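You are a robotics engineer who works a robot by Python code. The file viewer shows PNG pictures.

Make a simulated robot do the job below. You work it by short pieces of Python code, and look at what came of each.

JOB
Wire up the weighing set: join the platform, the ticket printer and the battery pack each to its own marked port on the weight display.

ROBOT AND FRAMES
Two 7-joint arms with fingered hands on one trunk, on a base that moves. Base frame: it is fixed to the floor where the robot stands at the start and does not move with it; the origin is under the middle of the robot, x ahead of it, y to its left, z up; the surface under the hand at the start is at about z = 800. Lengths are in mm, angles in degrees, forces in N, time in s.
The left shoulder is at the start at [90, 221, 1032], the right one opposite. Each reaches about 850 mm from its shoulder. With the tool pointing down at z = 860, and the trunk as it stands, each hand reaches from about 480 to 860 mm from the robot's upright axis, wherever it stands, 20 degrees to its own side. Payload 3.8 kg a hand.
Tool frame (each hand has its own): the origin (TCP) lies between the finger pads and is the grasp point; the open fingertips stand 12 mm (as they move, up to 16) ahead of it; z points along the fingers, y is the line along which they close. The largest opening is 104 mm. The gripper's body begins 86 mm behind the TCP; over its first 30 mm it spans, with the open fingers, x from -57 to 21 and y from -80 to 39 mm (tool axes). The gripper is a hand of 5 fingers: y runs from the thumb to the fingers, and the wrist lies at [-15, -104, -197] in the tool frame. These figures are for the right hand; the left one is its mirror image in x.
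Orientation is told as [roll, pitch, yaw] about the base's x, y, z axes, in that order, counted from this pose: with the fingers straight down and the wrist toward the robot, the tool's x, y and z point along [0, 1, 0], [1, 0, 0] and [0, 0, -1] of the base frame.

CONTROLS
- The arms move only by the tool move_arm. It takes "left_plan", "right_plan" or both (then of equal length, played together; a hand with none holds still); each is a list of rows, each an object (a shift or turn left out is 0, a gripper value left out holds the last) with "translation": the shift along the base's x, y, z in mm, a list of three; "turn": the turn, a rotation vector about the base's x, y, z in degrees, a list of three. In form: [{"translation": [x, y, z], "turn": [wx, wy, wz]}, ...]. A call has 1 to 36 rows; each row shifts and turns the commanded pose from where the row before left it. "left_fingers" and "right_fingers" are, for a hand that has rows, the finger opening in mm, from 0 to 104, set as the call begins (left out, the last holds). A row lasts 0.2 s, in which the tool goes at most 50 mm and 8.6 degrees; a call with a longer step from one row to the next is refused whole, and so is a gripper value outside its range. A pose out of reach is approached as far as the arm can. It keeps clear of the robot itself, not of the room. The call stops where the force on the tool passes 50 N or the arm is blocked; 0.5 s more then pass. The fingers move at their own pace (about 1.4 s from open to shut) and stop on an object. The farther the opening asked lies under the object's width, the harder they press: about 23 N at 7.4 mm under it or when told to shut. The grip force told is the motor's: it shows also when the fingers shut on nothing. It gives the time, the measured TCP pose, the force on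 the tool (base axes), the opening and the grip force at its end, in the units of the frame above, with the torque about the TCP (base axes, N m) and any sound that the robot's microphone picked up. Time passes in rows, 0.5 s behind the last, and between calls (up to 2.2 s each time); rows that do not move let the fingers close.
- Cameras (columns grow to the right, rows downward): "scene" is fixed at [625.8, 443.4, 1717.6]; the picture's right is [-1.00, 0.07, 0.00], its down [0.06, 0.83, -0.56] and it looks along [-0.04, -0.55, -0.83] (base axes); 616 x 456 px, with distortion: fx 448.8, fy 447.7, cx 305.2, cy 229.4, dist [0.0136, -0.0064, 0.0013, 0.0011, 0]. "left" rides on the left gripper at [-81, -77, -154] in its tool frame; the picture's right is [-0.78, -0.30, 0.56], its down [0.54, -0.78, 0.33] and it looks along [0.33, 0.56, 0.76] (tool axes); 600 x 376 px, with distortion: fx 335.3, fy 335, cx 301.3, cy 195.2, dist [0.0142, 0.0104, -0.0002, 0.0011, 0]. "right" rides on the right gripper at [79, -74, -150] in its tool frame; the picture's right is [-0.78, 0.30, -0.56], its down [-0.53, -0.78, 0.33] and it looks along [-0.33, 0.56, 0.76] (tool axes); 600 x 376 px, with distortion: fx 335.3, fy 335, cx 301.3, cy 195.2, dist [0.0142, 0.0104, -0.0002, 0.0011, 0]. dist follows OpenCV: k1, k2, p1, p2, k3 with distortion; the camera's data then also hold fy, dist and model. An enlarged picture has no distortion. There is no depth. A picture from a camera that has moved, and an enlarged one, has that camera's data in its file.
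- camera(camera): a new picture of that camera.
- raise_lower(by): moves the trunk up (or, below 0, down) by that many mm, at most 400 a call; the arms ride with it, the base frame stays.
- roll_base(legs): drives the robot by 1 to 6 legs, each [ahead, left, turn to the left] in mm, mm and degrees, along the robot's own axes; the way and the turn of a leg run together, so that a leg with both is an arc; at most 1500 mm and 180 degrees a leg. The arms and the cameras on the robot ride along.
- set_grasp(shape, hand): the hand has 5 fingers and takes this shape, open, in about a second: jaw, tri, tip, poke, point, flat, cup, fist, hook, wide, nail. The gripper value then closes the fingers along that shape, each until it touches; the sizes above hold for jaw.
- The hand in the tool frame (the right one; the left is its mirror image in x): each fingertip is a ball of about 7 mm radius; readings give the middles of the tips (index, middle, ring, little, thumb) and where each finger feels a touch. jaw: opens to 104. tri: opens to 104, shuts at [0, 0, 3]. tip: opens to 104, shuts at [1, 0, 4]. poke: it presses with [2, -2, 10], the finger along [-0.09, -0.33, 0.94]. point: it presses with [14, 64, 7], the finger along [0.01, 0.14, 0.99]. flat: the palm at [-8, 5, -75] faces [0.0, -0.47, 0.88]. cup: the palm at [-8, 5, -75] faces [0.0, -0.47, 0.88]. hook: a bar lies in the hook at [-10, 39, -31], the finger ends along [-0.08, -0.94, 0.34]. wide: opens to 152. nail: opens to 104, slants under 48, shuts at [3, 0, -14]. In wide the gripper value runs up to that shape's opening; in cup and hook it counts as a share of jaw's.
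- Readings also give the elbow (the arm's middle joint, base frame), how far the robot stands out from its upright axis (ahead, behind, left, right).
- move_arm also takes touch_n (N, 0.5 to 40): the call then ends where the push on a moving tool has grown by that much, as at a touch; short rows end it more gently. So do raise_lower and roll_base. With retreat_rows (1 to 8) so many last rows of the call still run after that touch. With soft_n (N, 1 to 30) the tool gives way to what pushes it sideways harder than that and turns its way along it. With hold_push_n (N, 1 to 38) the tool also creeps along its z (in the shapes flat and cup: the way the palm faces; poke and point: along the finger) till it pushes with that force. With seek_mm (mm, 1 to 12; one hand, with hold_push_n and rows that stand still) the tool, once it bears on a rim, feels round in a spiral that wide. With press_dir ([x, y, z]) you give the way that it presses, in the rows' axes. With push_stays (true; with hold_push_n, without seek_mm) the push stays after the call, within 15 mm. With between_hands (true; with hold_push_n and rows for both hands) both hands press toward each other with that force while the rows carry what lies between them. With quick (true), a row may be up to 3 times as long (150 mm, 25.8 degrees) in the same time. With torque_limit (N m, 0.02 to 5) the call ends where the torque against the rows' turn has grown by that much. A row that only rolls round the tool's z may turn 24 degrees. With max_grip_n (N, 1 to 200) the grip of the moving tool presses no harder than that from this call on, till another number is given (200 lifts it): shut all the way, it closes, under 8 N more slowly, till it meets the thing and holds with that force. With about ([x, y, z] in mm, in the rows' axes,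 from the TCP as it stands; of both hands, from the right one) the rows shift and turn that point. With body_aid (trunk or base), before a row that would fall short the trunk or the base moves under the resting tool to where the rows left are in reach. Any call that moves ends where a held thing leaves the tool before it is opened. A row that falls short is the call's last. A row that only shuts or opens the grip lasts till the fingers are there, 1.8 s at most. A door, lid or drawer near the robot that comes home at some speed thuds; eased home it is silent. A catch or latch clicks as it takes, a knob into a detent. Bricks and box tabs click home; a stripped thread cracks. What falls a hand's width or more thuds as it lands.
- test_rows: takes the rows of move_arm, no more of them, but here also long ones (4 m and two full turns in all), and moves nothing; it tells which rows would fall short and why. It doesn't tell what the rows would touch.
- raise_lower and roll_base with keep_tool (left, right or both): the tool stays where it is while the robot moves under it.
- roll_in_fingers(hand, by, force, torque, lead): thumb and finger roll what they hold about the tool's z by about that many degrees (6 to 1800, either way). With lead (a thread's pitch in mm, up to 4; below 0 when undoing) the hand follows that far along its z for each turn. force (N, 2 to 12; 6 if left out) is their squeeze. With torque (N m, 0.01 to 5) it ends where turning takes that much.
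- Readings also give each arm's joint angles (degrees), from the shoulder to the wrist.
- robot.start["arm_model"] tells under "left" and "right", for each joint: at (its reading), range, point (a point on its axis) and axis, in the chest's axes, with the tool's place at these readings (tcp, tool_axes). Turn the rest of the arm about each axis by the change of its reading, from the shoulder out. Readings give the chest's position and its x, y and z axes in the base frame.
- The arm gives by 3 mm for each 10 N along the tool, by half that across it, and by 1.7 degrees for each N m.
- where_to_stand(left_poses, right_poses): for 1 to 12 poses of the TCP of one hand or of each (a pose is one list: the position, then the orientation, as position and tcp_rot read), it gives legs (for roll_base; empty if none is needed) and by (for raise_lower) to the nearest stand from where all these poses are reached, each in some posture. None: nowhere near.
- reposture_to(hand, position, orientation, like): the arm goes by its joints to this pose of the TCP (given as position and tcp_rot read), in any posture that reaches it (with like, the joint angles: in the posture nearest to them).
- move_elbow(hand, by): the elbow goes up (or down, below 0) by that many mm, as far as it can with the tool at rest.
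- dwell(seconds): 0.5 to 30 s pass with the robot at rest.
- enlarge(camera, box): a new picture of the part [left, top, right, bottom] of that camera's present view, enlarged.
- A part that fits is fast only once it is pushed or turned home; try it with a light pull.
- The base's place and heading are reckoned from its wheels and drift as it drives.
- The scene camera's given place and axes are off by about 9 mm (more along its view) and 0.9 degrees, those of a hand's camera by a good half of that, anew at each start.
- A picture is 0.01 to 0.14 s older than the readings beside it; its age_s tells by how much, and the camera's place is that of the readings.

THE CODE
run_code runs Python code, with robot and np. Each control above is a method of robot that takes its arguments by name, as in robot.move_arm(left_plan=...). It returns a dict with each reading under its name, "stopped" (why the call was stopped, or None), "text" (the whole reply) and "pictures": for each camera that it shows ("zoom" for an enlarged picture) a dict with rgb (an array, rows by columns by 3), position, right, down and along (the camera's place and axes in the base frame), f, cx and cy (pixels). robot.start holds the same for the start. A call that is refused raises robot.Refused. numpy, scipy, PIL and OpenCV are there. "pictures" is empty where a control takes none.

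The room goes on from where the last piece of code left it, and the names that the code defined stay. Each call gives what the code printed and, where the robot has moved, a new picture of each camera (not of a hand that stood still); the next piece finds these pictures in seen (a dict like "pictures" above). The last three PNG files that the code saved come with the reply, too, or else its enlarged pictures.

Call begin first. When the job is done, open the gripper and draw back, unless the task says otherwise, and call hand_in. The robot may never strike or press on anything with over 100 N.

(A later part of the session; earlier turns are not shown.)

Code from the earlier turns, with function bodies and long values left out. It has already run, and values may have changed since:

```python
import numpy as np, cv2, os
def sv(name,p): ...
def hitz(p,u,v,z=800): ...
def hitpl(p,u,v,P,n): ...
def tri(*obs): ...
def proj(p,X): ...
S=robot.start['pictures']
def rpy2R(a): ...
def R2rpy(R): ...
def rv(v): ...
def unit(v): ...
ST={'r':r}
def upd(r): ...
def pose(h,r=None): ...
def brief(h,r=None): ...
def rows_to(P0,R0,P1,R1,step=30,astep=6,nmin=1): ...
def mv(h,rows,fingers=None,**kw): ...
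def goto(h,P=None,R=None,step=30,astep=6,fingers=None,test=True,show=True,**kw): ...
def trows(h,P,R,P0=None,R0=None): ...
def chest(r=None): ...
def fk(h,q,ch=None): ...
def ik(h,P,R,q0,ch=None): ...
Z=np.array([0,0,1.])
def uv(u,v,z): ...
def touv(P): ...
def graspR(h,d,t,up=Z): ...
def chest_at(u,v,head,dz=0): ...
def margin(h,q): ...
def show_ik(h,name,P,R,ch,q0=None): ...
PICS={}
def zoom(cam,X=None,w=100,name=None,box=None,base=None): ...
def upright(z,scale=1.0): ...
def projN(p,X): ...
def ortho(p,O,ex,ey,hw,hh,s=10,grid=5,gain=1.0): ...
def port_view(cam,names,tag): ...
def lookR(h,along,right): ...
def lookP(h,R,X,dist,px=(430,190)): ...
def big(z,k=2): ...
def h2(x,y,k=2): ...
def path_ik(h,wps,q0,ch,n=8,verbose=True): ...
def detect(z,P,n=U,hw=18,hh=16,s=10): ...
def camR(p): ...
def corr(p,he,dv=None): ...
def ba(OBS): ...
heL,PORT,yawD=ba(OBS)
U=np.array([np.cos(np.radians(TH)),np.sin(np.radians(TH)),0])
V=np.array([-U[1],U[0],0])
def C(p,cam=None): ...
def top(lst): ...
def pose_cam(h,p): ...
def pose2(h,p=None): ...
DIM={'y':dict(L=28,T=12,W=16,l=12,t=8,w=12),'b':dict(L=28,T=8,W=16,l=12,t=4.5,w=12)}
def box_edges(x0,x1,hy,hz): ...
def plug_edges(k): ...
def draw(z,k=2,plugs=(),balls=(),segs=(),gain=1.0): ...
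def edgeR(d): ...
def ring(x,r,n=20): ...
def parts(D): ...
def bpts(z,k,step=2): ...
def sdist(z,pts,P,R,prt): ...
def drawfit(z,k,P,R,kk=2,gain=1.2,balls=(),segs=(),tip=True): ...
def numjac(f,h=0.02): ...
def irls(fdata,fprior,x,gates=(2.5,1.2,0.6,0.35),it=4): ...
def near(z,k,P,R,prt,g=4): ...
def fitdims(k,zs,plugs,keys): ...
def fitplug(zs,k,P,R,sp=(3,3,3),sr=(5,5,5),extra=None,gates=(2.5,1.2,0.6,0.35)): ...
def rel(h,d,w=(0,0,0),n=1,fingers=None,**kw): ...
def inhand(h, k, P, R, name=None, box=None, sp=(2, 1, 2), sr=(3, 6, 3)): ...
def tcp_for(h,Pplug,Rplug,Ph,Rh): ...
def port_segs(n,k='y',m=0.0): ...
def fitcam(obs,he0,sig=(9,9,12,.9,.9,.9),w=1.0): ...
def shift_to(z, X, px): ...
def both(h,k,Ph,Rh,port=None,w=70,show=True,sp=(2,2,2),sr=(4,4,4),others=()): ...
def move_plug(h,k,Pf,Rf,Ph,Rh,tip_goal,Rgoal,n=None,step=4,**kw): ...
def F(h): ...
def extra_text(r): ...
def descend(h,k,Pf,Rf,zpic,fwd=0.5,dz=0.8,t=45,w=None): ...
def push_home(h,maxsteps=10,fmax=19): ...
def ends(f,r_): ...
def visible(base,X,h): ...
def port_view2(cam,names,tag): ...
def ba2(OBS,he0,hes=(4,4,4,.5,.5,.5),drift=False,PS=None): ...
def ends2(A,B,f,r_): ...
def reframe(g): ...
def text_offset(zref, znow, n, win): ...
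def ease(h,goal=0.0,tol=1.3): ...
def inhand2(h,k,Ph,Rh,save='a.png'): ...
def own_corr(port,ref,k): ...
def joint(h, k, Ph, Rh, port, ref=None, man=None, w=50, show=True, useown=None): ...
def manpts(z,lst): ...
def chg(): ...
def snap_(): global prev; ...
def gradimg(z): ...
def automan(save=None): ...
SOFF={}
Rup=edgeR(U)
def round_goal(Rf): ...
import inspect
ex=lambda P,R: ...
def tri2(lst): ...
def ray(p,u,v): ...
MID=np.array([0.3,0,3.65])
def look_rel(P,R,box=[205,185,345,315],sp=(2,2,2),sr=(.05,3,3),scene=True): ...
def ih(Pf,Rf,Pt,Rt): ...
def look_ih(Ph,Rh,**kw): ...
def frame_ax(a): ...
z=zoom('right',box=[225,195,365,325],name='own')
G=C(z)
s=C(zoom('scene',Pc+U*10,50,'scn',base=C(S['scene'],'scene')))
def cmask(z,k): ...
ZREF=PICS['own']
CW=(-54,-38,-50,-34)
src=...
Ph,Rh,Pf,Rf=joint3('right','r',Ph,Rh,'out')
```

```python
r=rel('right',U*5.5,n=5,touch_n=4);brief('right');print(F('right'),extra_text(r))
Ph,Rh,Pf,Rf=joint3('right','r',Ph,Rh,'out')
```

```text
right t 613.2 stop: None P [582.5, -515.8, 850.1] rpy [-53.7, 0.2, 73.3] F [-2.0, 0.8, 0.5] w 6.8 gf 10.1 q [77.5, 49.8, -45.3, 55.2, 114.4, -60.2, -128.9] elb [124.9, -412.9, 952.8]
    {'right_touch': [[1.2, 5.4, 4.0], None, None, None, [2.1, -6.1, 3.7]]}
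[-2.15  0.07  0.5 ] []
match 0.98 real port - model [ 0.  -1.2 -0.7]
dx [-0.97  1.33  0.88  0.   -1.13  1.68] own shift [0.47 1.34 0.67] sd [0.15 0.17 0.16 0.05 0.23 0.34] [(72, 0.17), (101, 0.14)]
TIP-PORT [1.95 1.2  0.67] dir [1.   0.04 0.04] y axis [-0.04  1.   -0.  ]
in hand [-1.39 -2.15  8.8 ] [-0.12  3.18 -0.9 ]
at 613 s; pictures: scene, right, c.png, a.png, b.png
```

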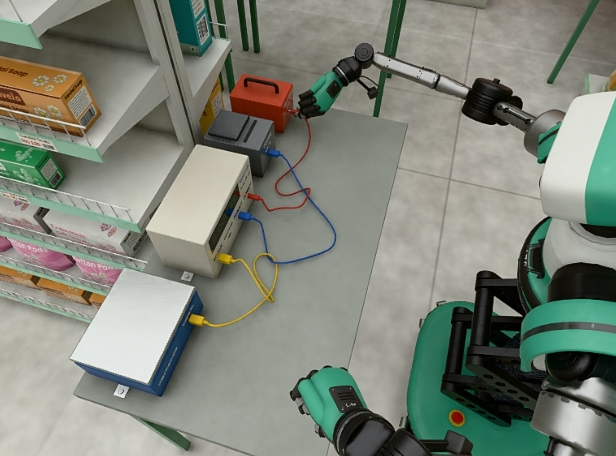

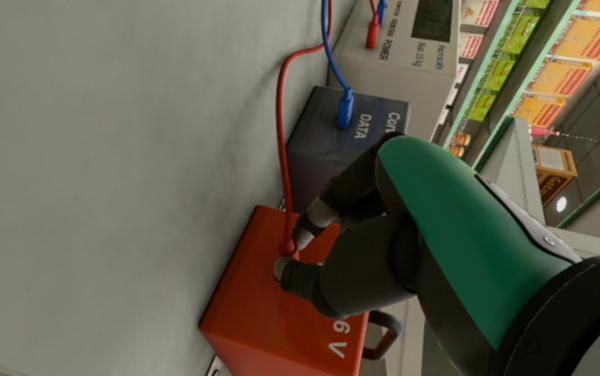

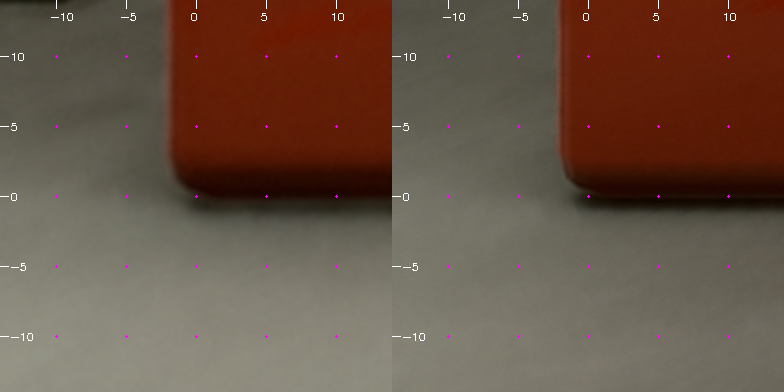

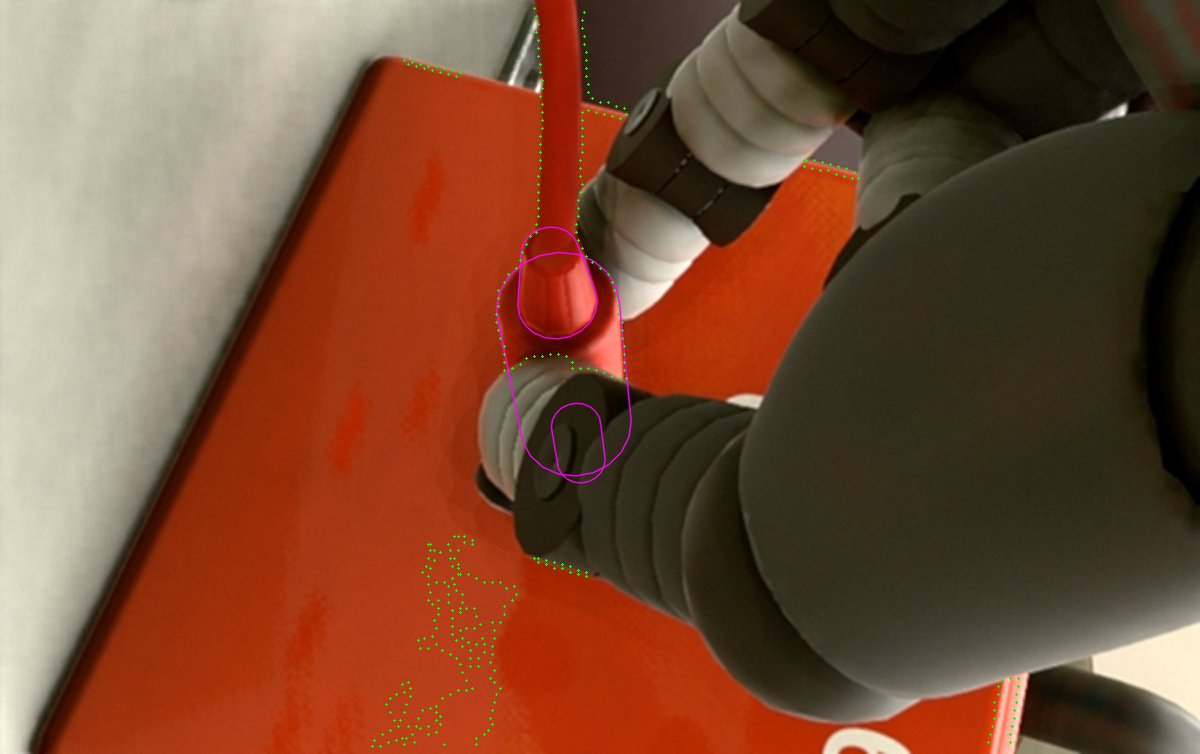

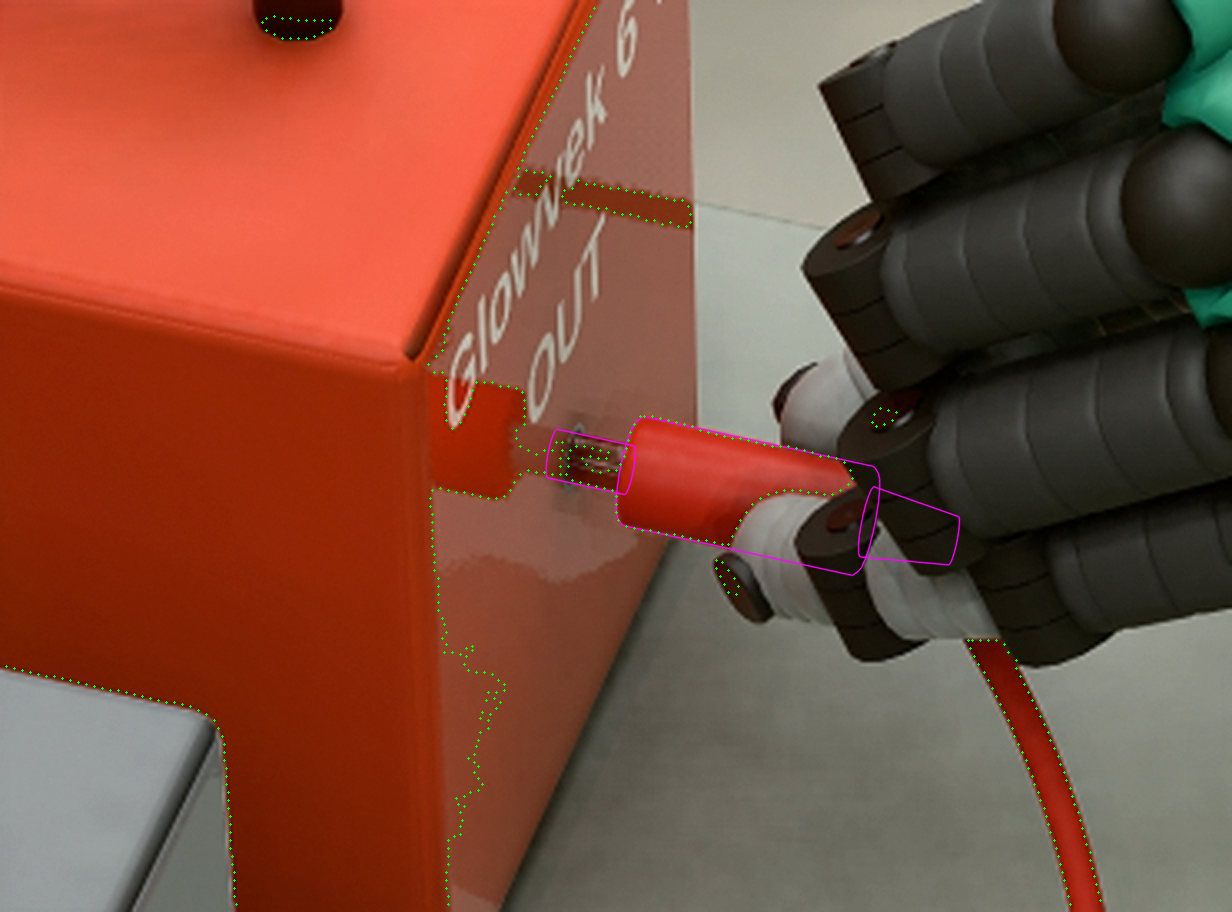

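```python
r=rel('right',U*7+Z*0.4,n=5,touch_n=8,max_grip_n=12);brief('right');print(F('right'),extra_text(r))
Ph,Rh,Pf,Rf=joint3('right','r',Ph,Rh,'out')
```

```text
right t 614.6 stop: None P [586.3, -519.2, 849.6] rpy [-53.5, 0.4, 73.2] F [-8.9, 2.7, -0.1] w 7.6 gf 12.1 q [78.6, 48.3, -45.4, 52.5, 113.9, -61.1, -129.8] elb [132.2, -408.2, 953.9]
    {'right_touch': [[2.6, 5.8, 4.2], None, None, None, [2.7, -5.9, 2.6]]}
[-9.29 -0.49 -0.1 ] []
match 0.97 real port - model [ 0.  -2.2  1.3]
dx [-0.63  3.39 -1.86  0.   -4.    0.58] own shift [-0.02  2.04 -1.16] sd [0.15 0.16 0.16 0.05 0.22 0.32] [(71, 0.18), (94, 0.15)]
TIP-PORT [4.27 1.53 1.27] dir [0.99 0.05 0.11] y axis [-0.05  1.   -0.01]
in hand [-0.44 -0.8   8.76] [-0.13 -0.82 -0.32]
at 615 s; pictures: scene, right, c.png, a.png, b.png
```

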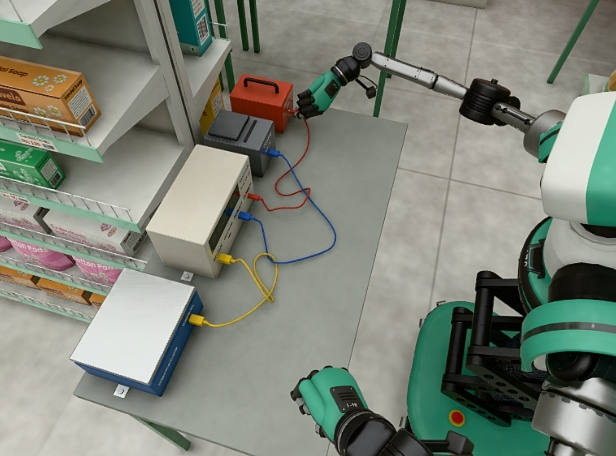

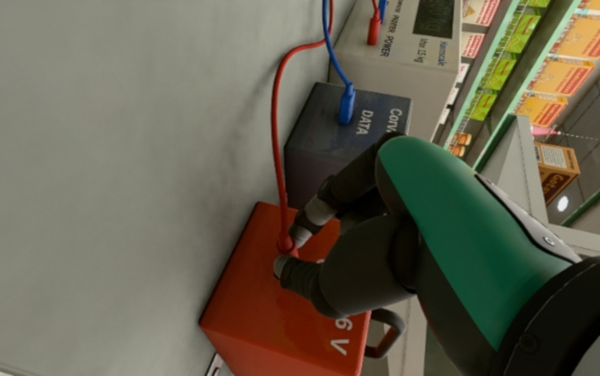

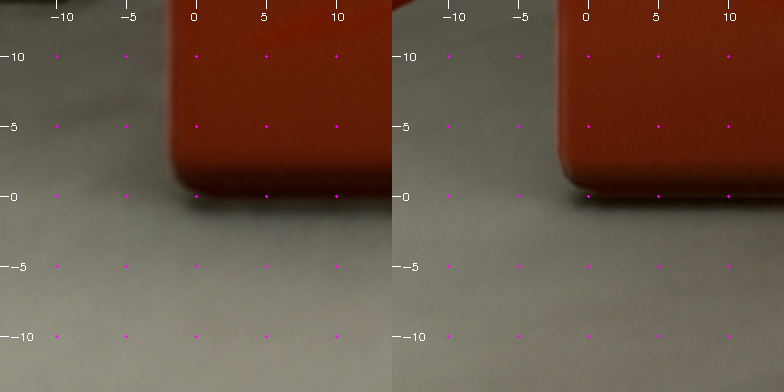

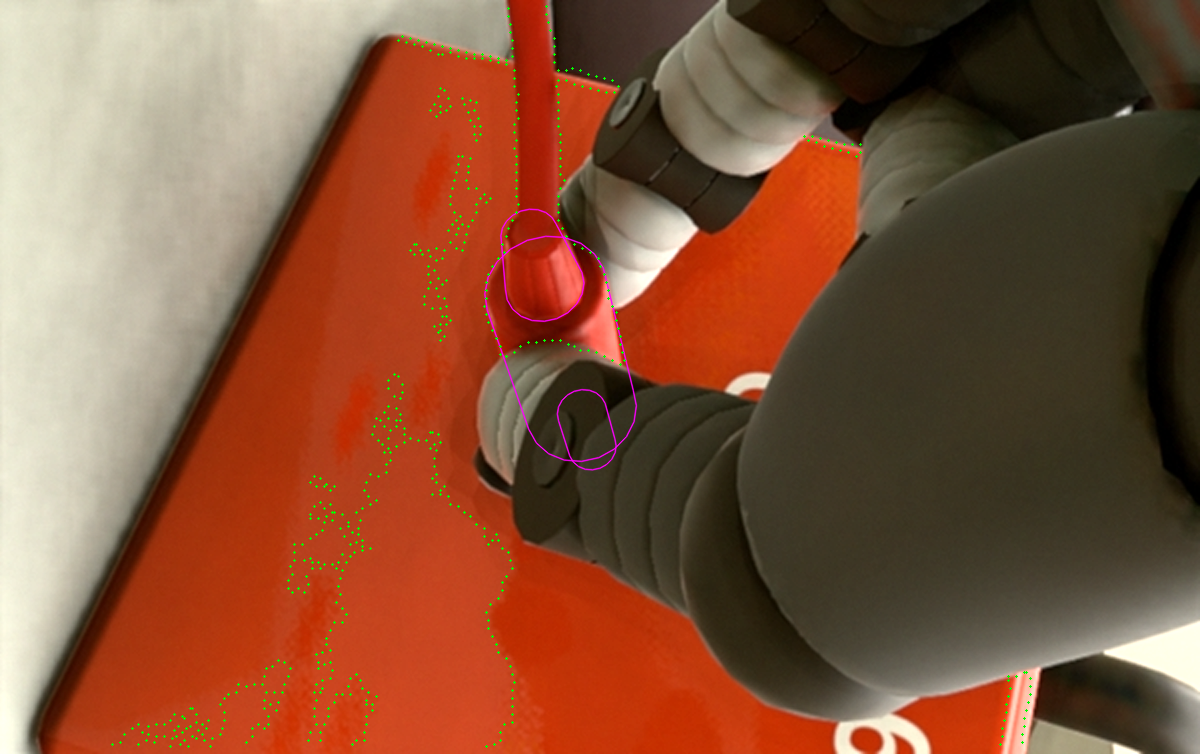

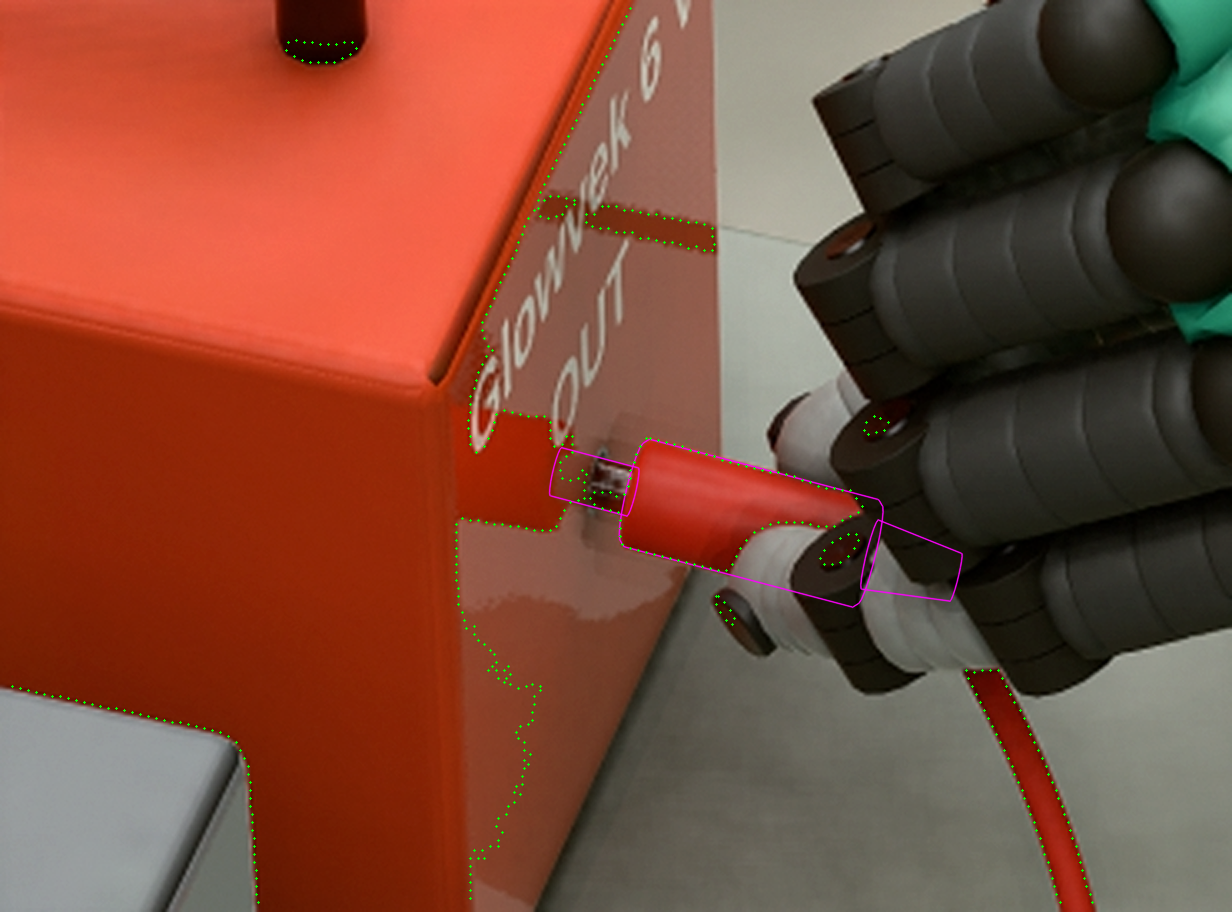

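```python
r=rel('right',U*2+Z*1.6+V*0.4,n=2,touch_n=8,max_grip_n=13);print(F('right'),r['right_grasp_force'],r['right_touch'],extra_text(r))
snapped=False
for i in range(5):
    f=F('right');lat=np.clip(f[1:]*0.12,-.3,.3)
    r=rel('right',U*2.5+V*lat[0]+Z*(lat[1]+0.15),n=2,touch_n=9);t=extra_text(r);print(F('right'),r['right_grasp_force'],r['right_touch'],t)
    snapped|=any('snap' in s for s in t)
    if F('right')[0]<-15.5 or (snapped and F('right')[0]<-13) or r['stopped']: break
z=zoom('right',box=[225,195,365,325],name='own');G=C(z)
s=C(zoom('scene',PORT['out']-U*10,40,'scn',base=C(S['scene'],'scene')))
Po=PORT['out']-U*14
sv('a.png',drawfit(G,'r',Po,Rup,gain=1.5));sv('b.png',drawfit(s,'r',Po,Rup))
```

```text
[-10.61   0.52   1.  ] 13.0 [[1.7, 5.7, 4.9], None, None, None, [3.3, -5.1, 4.3]] []
Traceback (most recent call last):
  File "code145", line 5, in <module>
    r=rel('right',U*2.5+V*lat[0]+Z*(lat[1]+0.15),n=2,touch_n=9);t=extra_text(r);print(F('right'),r['right_grasp_force'],r['right_touch'],t)
                                                                                                                        ~^^^^^^^^^^^^^^^
KeyError: 'right_touch'
at 617 s; pictures: scene, right
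```

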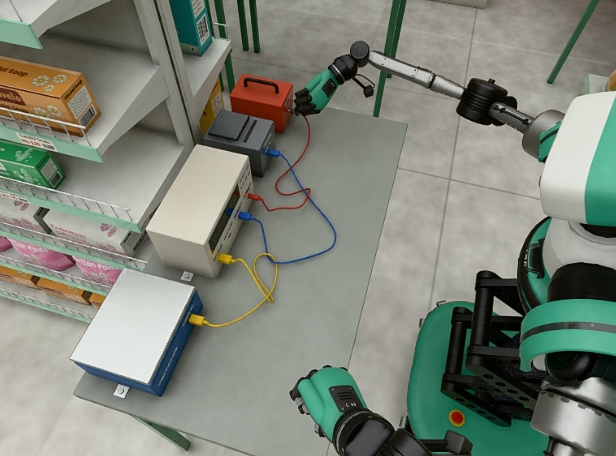

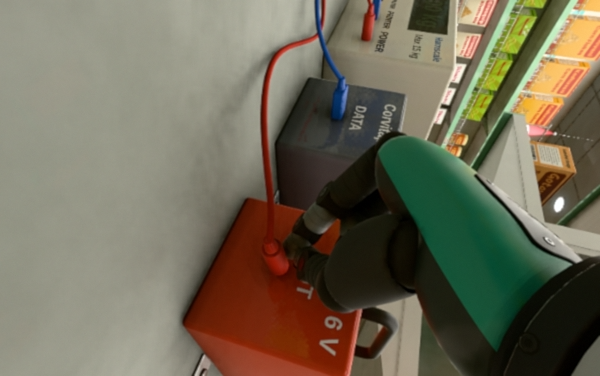

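```python
brief('right');print(extra_text(ST['r']),ST['r']['stopped'])
z=zoom('right',box=[205,195,345,325],name='own');G=C(z)
s=C(zoom('scene',PORT['out']-U*10,40,'scn',base=C(S['scene'],'scene')))
Po=PORT['out']-U*14
sv('a.png',drawfit(G,'r',Po,Rup,gain=1.5));sv('b.png',drawfit(s,'r',Po,Rup))
```

```text
right t 616.7 stop: stopped in row 2 (right hand): the held thing left the tool; the commanded pose is now the measured one P [593.4, -516.8, 855.0] rpy [-53.8, 0.1, 73.4] F [1.3, 2.8, 2.3] w 2.5 gf 6.4 q [80.0, 46.9, -45.4, 50.8, 113.3, -61.7, -129.9] elb [138.7, -408.3, 957.9]
['stopped in row 2 (right hand): the held thing left the tool; the commanded pose is now the measured one'] stopped in row 2 (right hand): the held thing left the tool; the commanded pose is now the measured one
at 617 s; pictures: a.png, b.png
```

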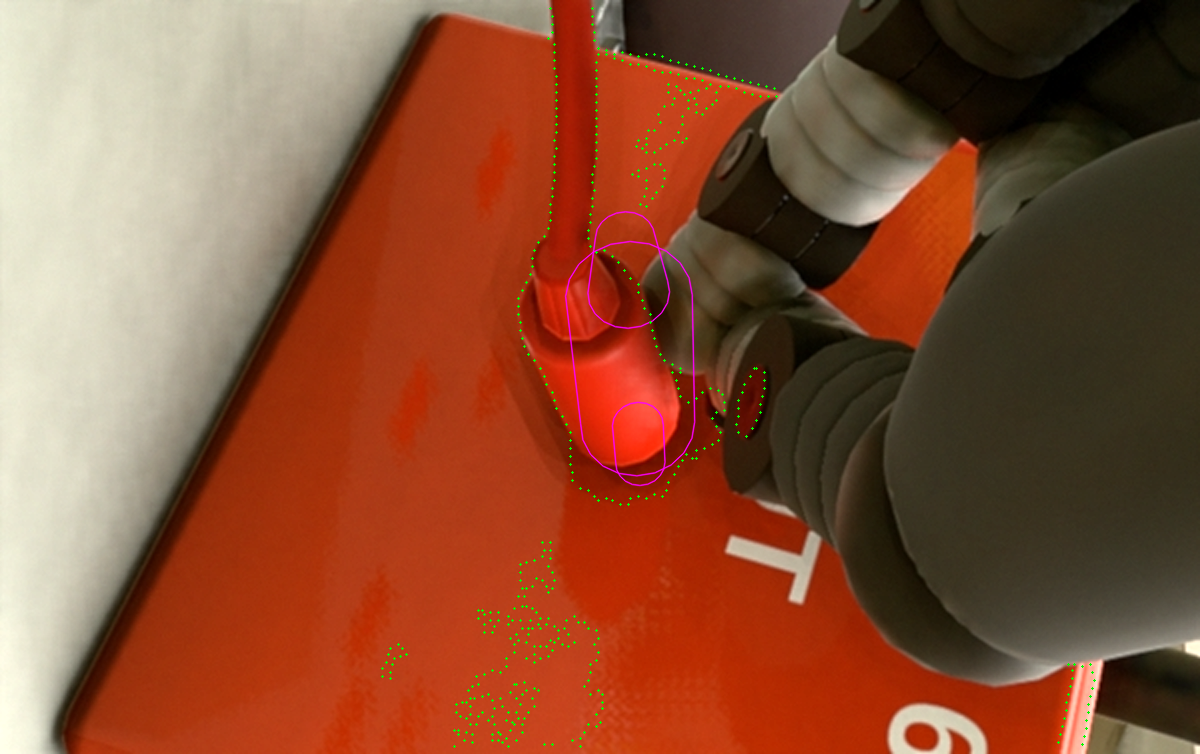

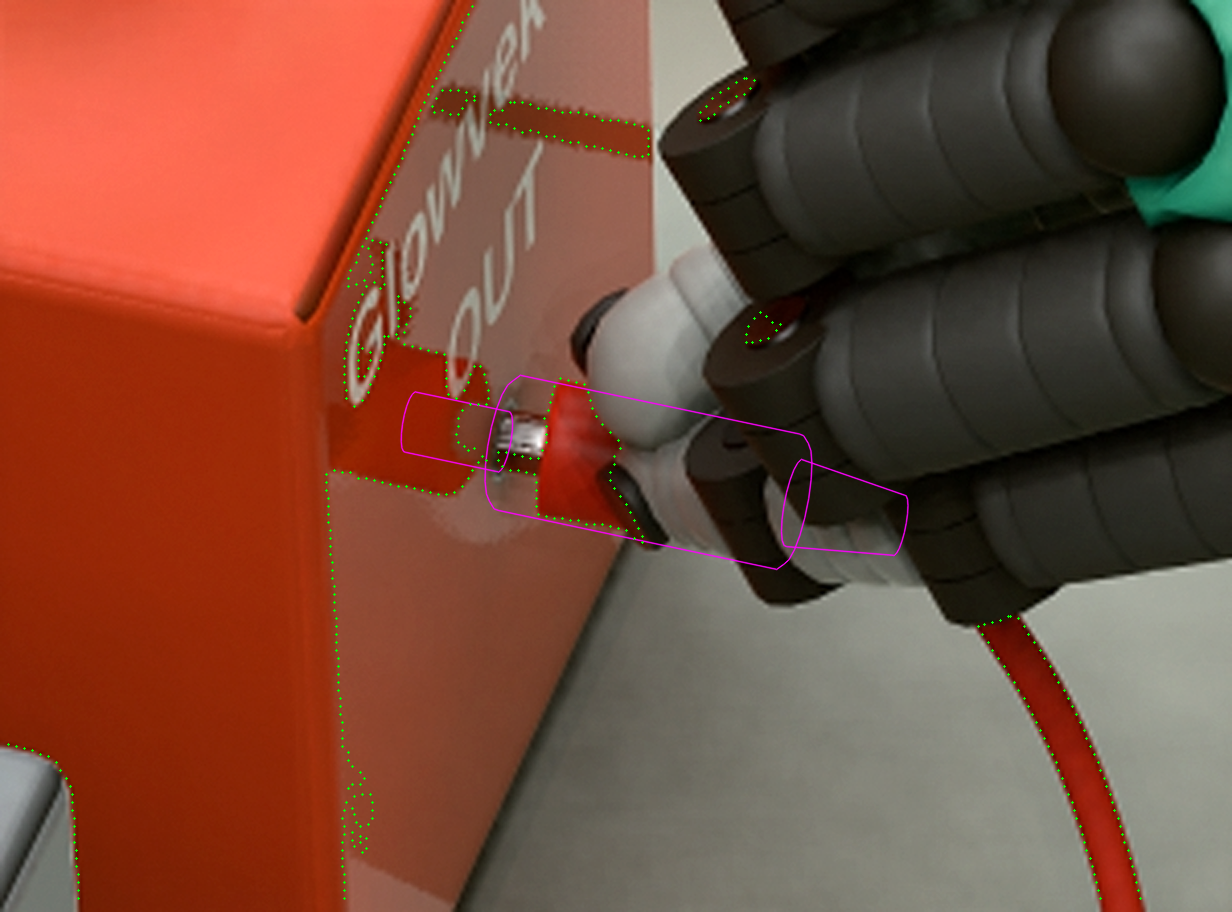

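```python
r=mv('right',[{'translation':(Z*0.7-U*1.0).tolist()}]*4,fingers=21,max_grip_n=8);r=mv('right',[{}]*2);brief('right');print(F('right'))
z=zoom('right',box=[205,195,345,325],name='own');G=C(z);Pt,Rt=pose_cam('right',z)
s=C(zoom('scene',PORT['out']-U*14,40,'scn',base=C(S['scene'],'scene')))
d0=unit(U+Z*0.17+V*0.15);R0=np.column_stack([d0,unit(np.cross(Z,d0)),np.cross(d0,unit(np.cross(Z,d0)))])
P0=PORT['out']-d0*18.5
Ph,Rh=Rt.T@(P0-V*2-Pt),Rt.T@R0
Ph,Rh,Pf,Rf=joint3('right','r',Ph,Rh,'out')
```

```text
right t 619.1 stop: None P [593.5, -515.4, 856.9] rpy [-53.8, 0.1, 73.4] F [-0.01, -0.04, -0.24] w 22.8 gf 0.1 q [79.5, 47.7, -45.2, 52.6, 113.2, -61.3, -129.0] elb [132.4, -406.0, 957.3]
[ 0.   -0.04 -0.24]
match 0.97 real port - model [-0.  -0.9  1.1]
dx [ 1.69  0.16  1.1  -0.    5.42  9.06] own shift [-1.25 -0.04 -0.48] sd [0.15 0.17 0.15 0.05 0.22 0.19] [(29, 0.16), (47, 0.21)]
TIP-PORT [ 5.27  2.61 -0.08] dir [0.95 0.3  0.07] y axis [-0.3   0.95 -0.02]
in hand [  8.19 -10.26  11.85] [ 0.3   1.63 14.35]
at 619 s; pictures: scene, right, c.png, a.png, b.png
```

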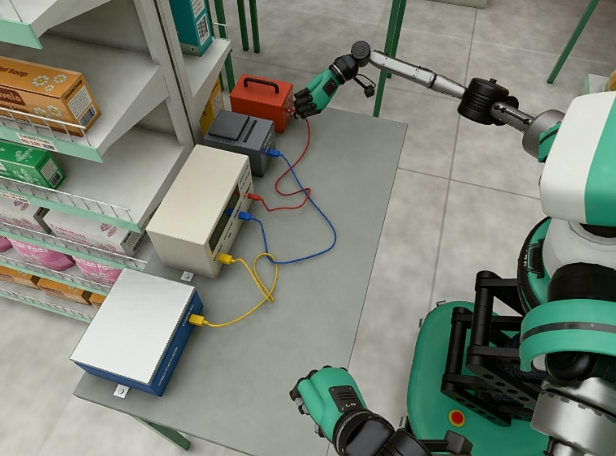

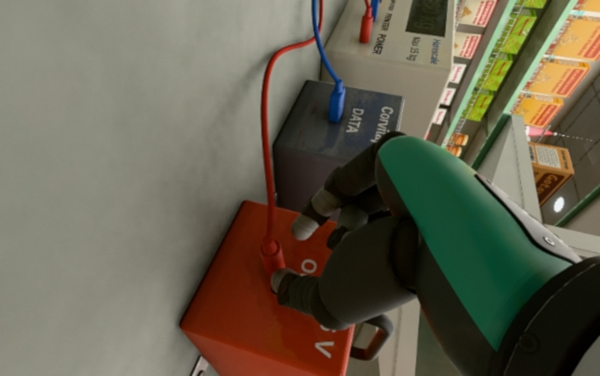

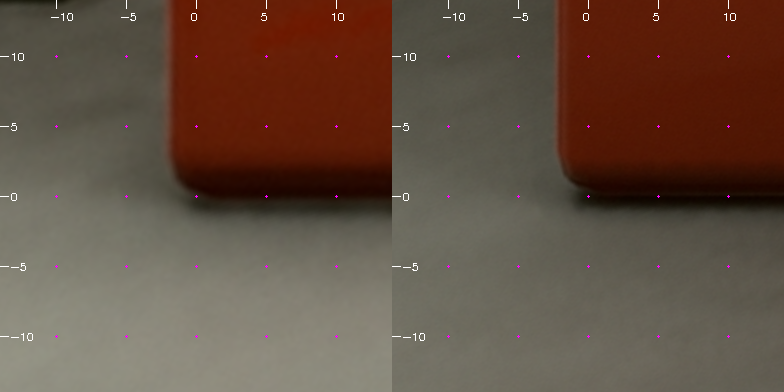

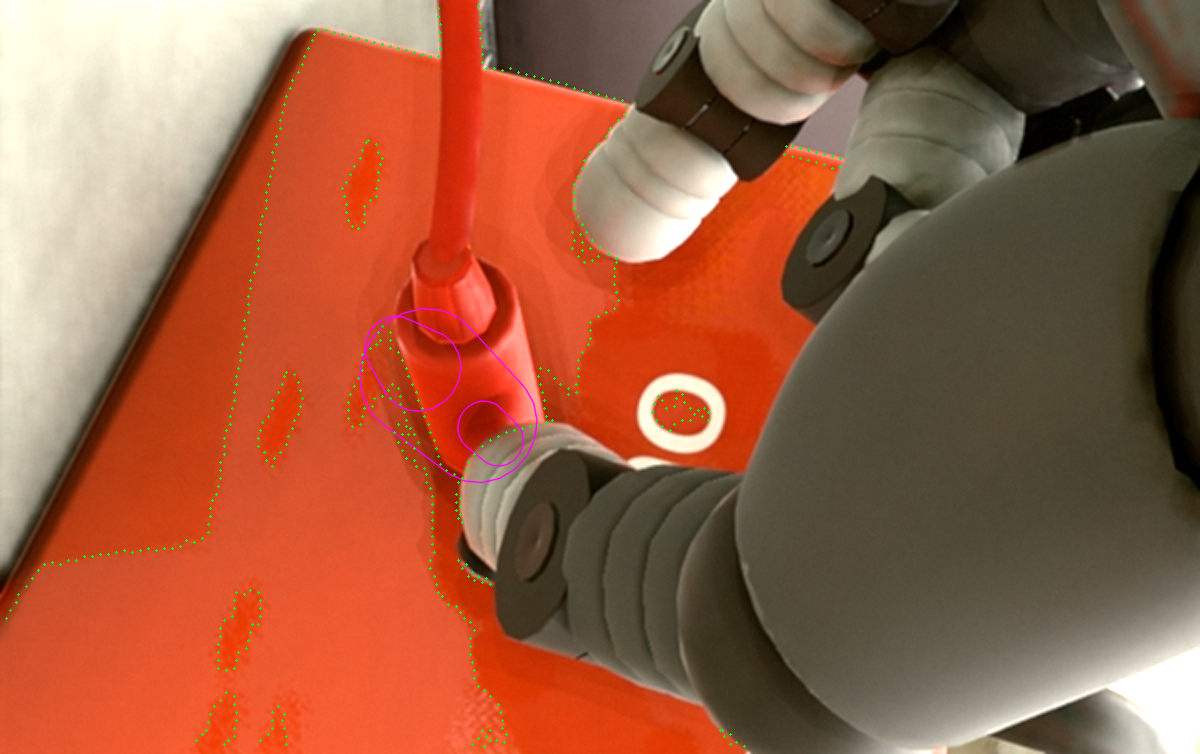

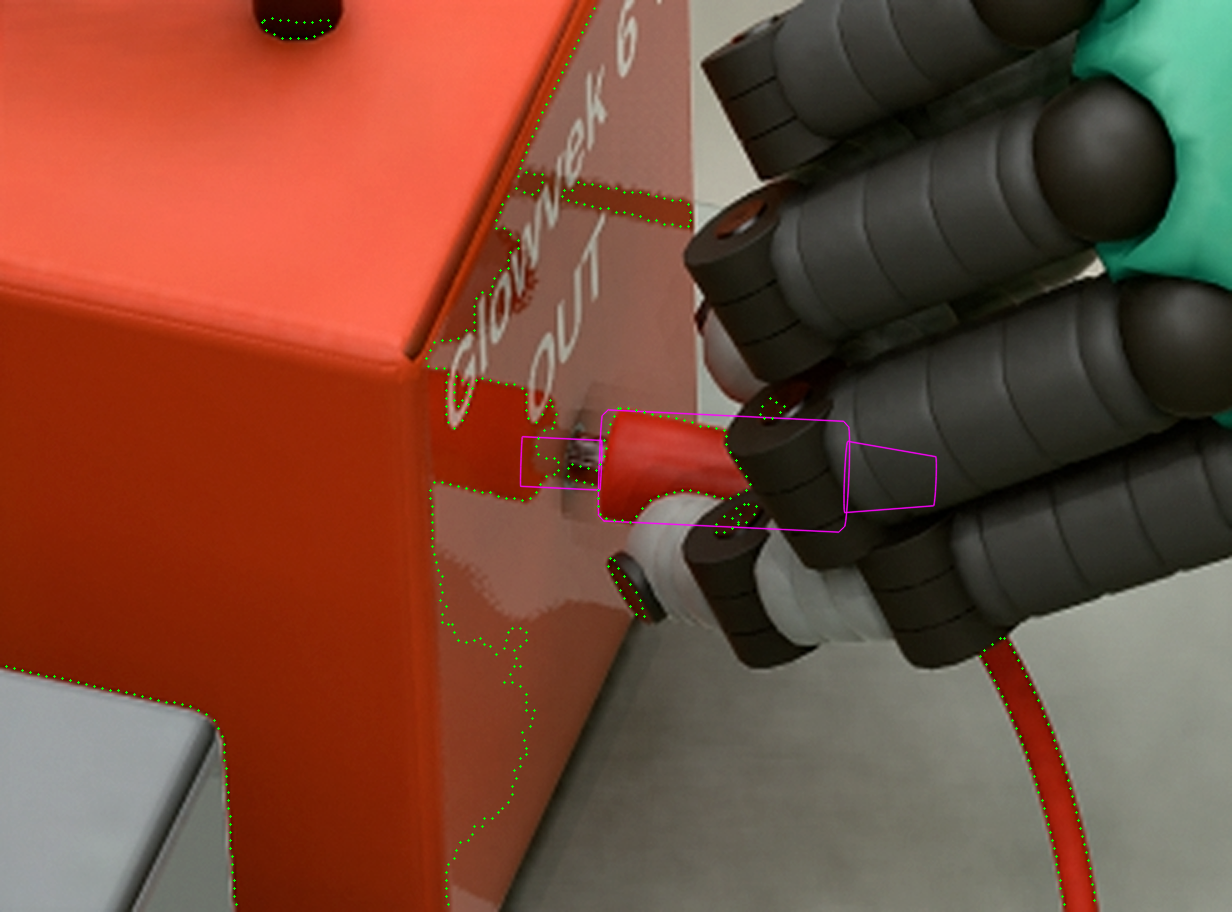

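```python
def manfit(G,s,P,R,man,usescene=True):
    Xc=PORT['out']+V*46-Z*43
    zr=C(zoom('right',Xc,110,base=robot.camera(camera='right')['pictures']['right']));d=text_offset(ZREF,zr,'out',CW);px=proj(zr,Xc+d)
    prt=parts(DIM['r']);pp=near(s,'r',P,R,prt,4)
    PRf=lambda x:(P+R@x[:3],R@rv(x[3:6]))
    def sh(q,d): q=dict(q);q['position']=q['position']+d;return q
    fd=lambda x:[sdist(sh(s,SOFF['out']),pp,*PRf(x),prt)]
    def fp(x):
        Pn_,Rn_=PRf(x);res=[x[:3]/3,x[3:6]/np.array([.05,8,8]),x[6:9]/1.5]
        res.append((proj(sh(zr,x[6:9]),Xc)-px)/zr['f']*220/0.3)
        for X,p in man: res.append((proj(sh(G,x[6:9]),Pn_+Rn_@np.array(X,float))-np.array(h2(*p)))/G['f']*180/0.25)
        a=Rn_[:,0];t=((PORT['out']-Pn_)@U)/(a@U);res.append(touv(Pn_+a*t-PORT['out'])[1:]/0.4)
        return np.concatenate(res)
    x,sd,st=irls(fd,fp,np.zeros(9),(3,1.5,.7,.4));Pf,Rf=PRf(x);print(x,st)
    print('TIP-PORT',touv(Pf+Rf[:,0]*23-PORT['out']),'dir',touv(Rf[:,0]))
    Pt,Rt=pose_cam('right',G if 'tcp' not in G else PICS['own']);Pt=Pt+x[6:9]
    ft=np.array(ST['r']['right_fingertips']);bl=[(Pt+Rt@ft[0],7),(Pt+Rt@ft[4],7)]
    print('index rel plug',Rf.T@(bl[0][0]-Pf),'thumb',Rf.T@(bl[1][0]-Pf),'mid',Rf.T@(Pt+Rt@MID-Pf))
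    sv('a.png',drawfit(sh(G,x[6:9]),'r',Pf,Rf,gain=1.1,balls=bl));sv('b.png',drawfit(s,'r',Pf,Rf,balls=bl))
    return Pf,Rf,Pt,Rt
G=C(PICS['own']);s=C(PICS['scn']) if 'HEdone' not in PICS['scn'] else PICS['scn']
Pf,Rf,Pt,Rt=manfit(G,s,P0,R0,[((-24,0,0),(441,261)),((-14,0,0),(457,309))])
```

```text
match 0.97 real port - model [-0.  -0.9  1.1]
[ 0.48  1.49  2.17  0.    6.11 -4.38  0.13  0.83 -1.31] [(61, 0.14)]
TIP-PORT [4.75 0.44 0.52] dir [1.   0.07 0.06]
index rel plug [ 2.48 24.77  9.16] thumb [  0.6  -10.2    9.88] mid [1.25 7.99 9.38]
at 619 s; pictures: a.png, b.png
```

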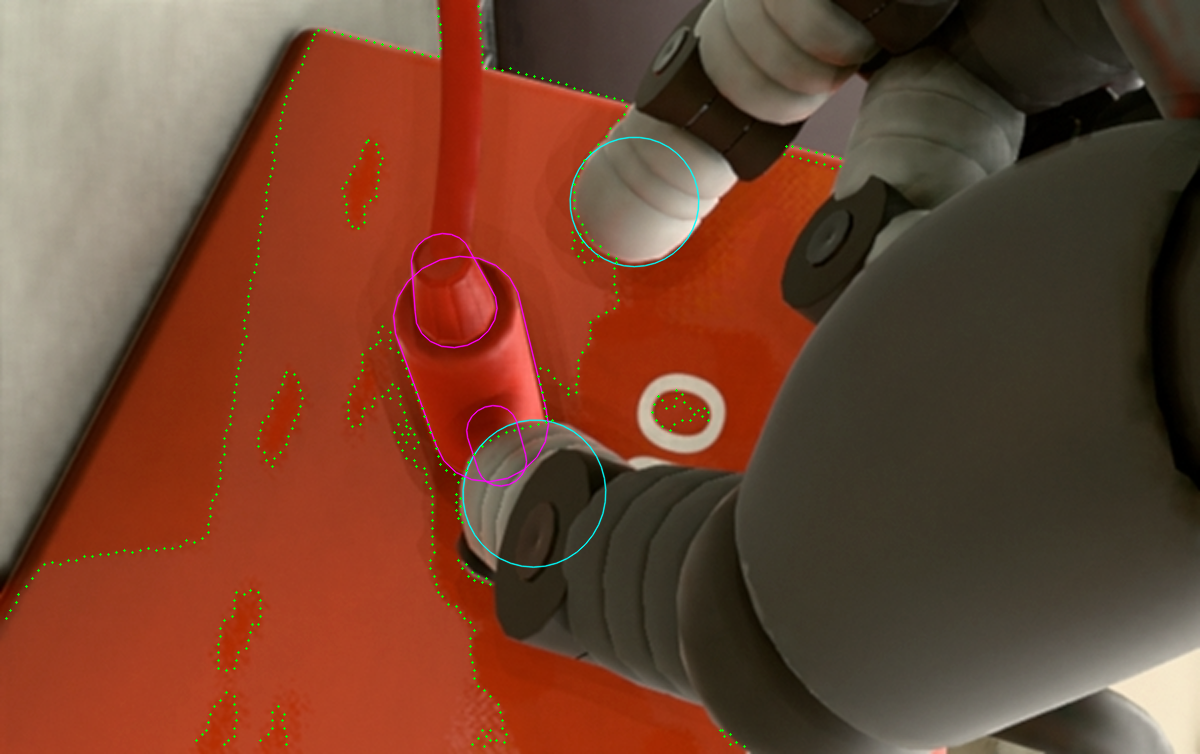

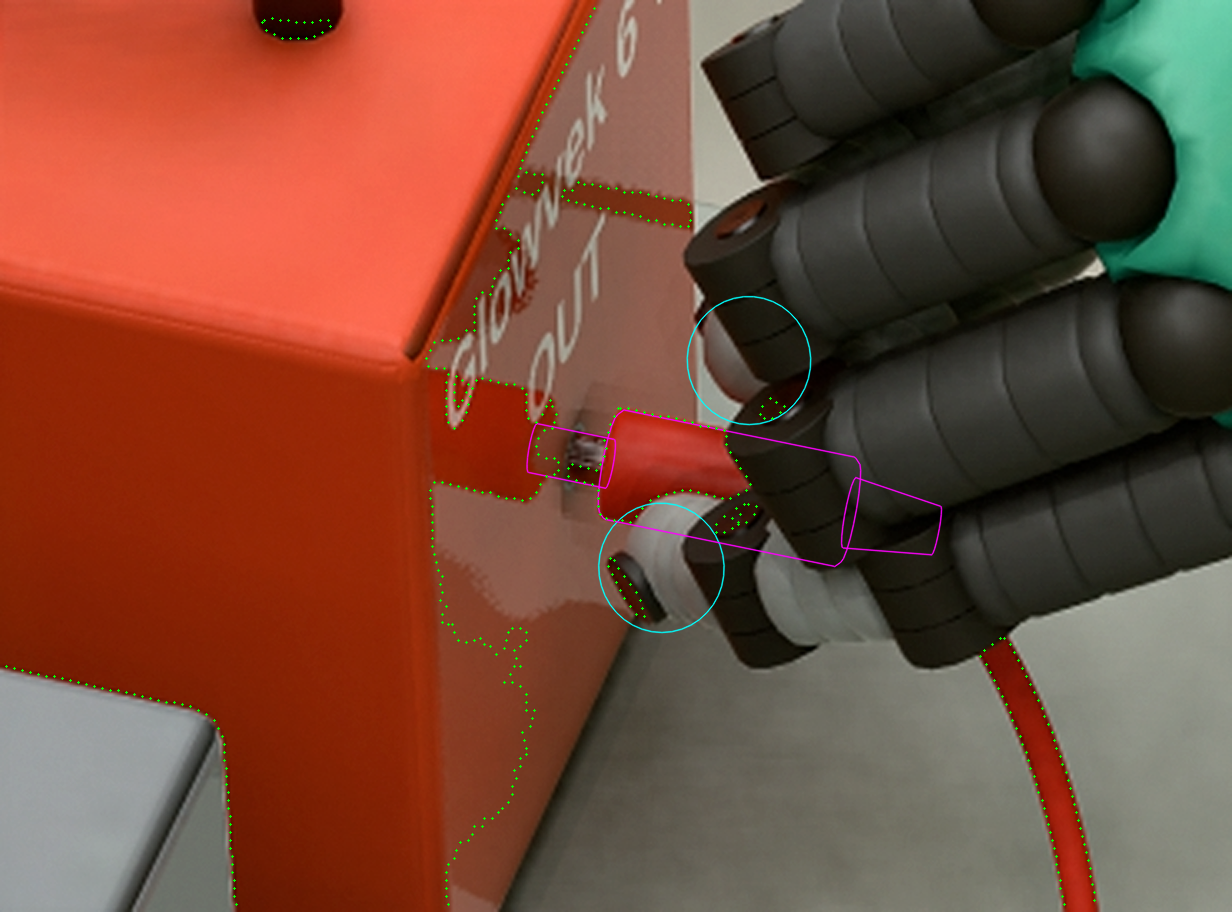

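```python
Pout,Rout=Pf,Rf
r=rel('right',Rf@np.array([-6.3,-7.5,0]),n=3,touch_n=2)
r=rel('right',Rf@np.array([0,0,-9.5]),n=4,touch_n=2);brief('right')
z=zoom('right',box=[225,195,365,325],name='own');G=C(z);Pt,Rt=pose_cam('right',z)
s=C(zoom('scene',PORT['out']-U*14,40,'scn',base=C(S['scene'],'scene')))
ft=np.array(ST['r']['right_fingertips']);bl=[(Pt+Rt@ft[0],7),(Pt+Rt@ft[4],7)]
print('mid',Rf.T@(Pt+Rt@MID-Pf))
sv('a.png',drawfit(G,'r',Pf,Rf,gain=1.1,balls=bl));sv('b.png',drawfit(s,'r',Pf,Rf,balls=bl))
```

```text
right t 621.3 stop: None P [583.3, -520.7, 846.4] rpy [-53.8, 0.2, 73.3] F [0.1, -0.2, 0.2] w 22.8 gf 0.1 q [77.6, 48.5, -44.1, 52.7, 113.9, -61.4, -130.5] elb [127.9, -410.2, 954.8]
mid [-5.39 -1.97 -0.88]
at 621 s; pictures: scene, right, a.png, b.png
```

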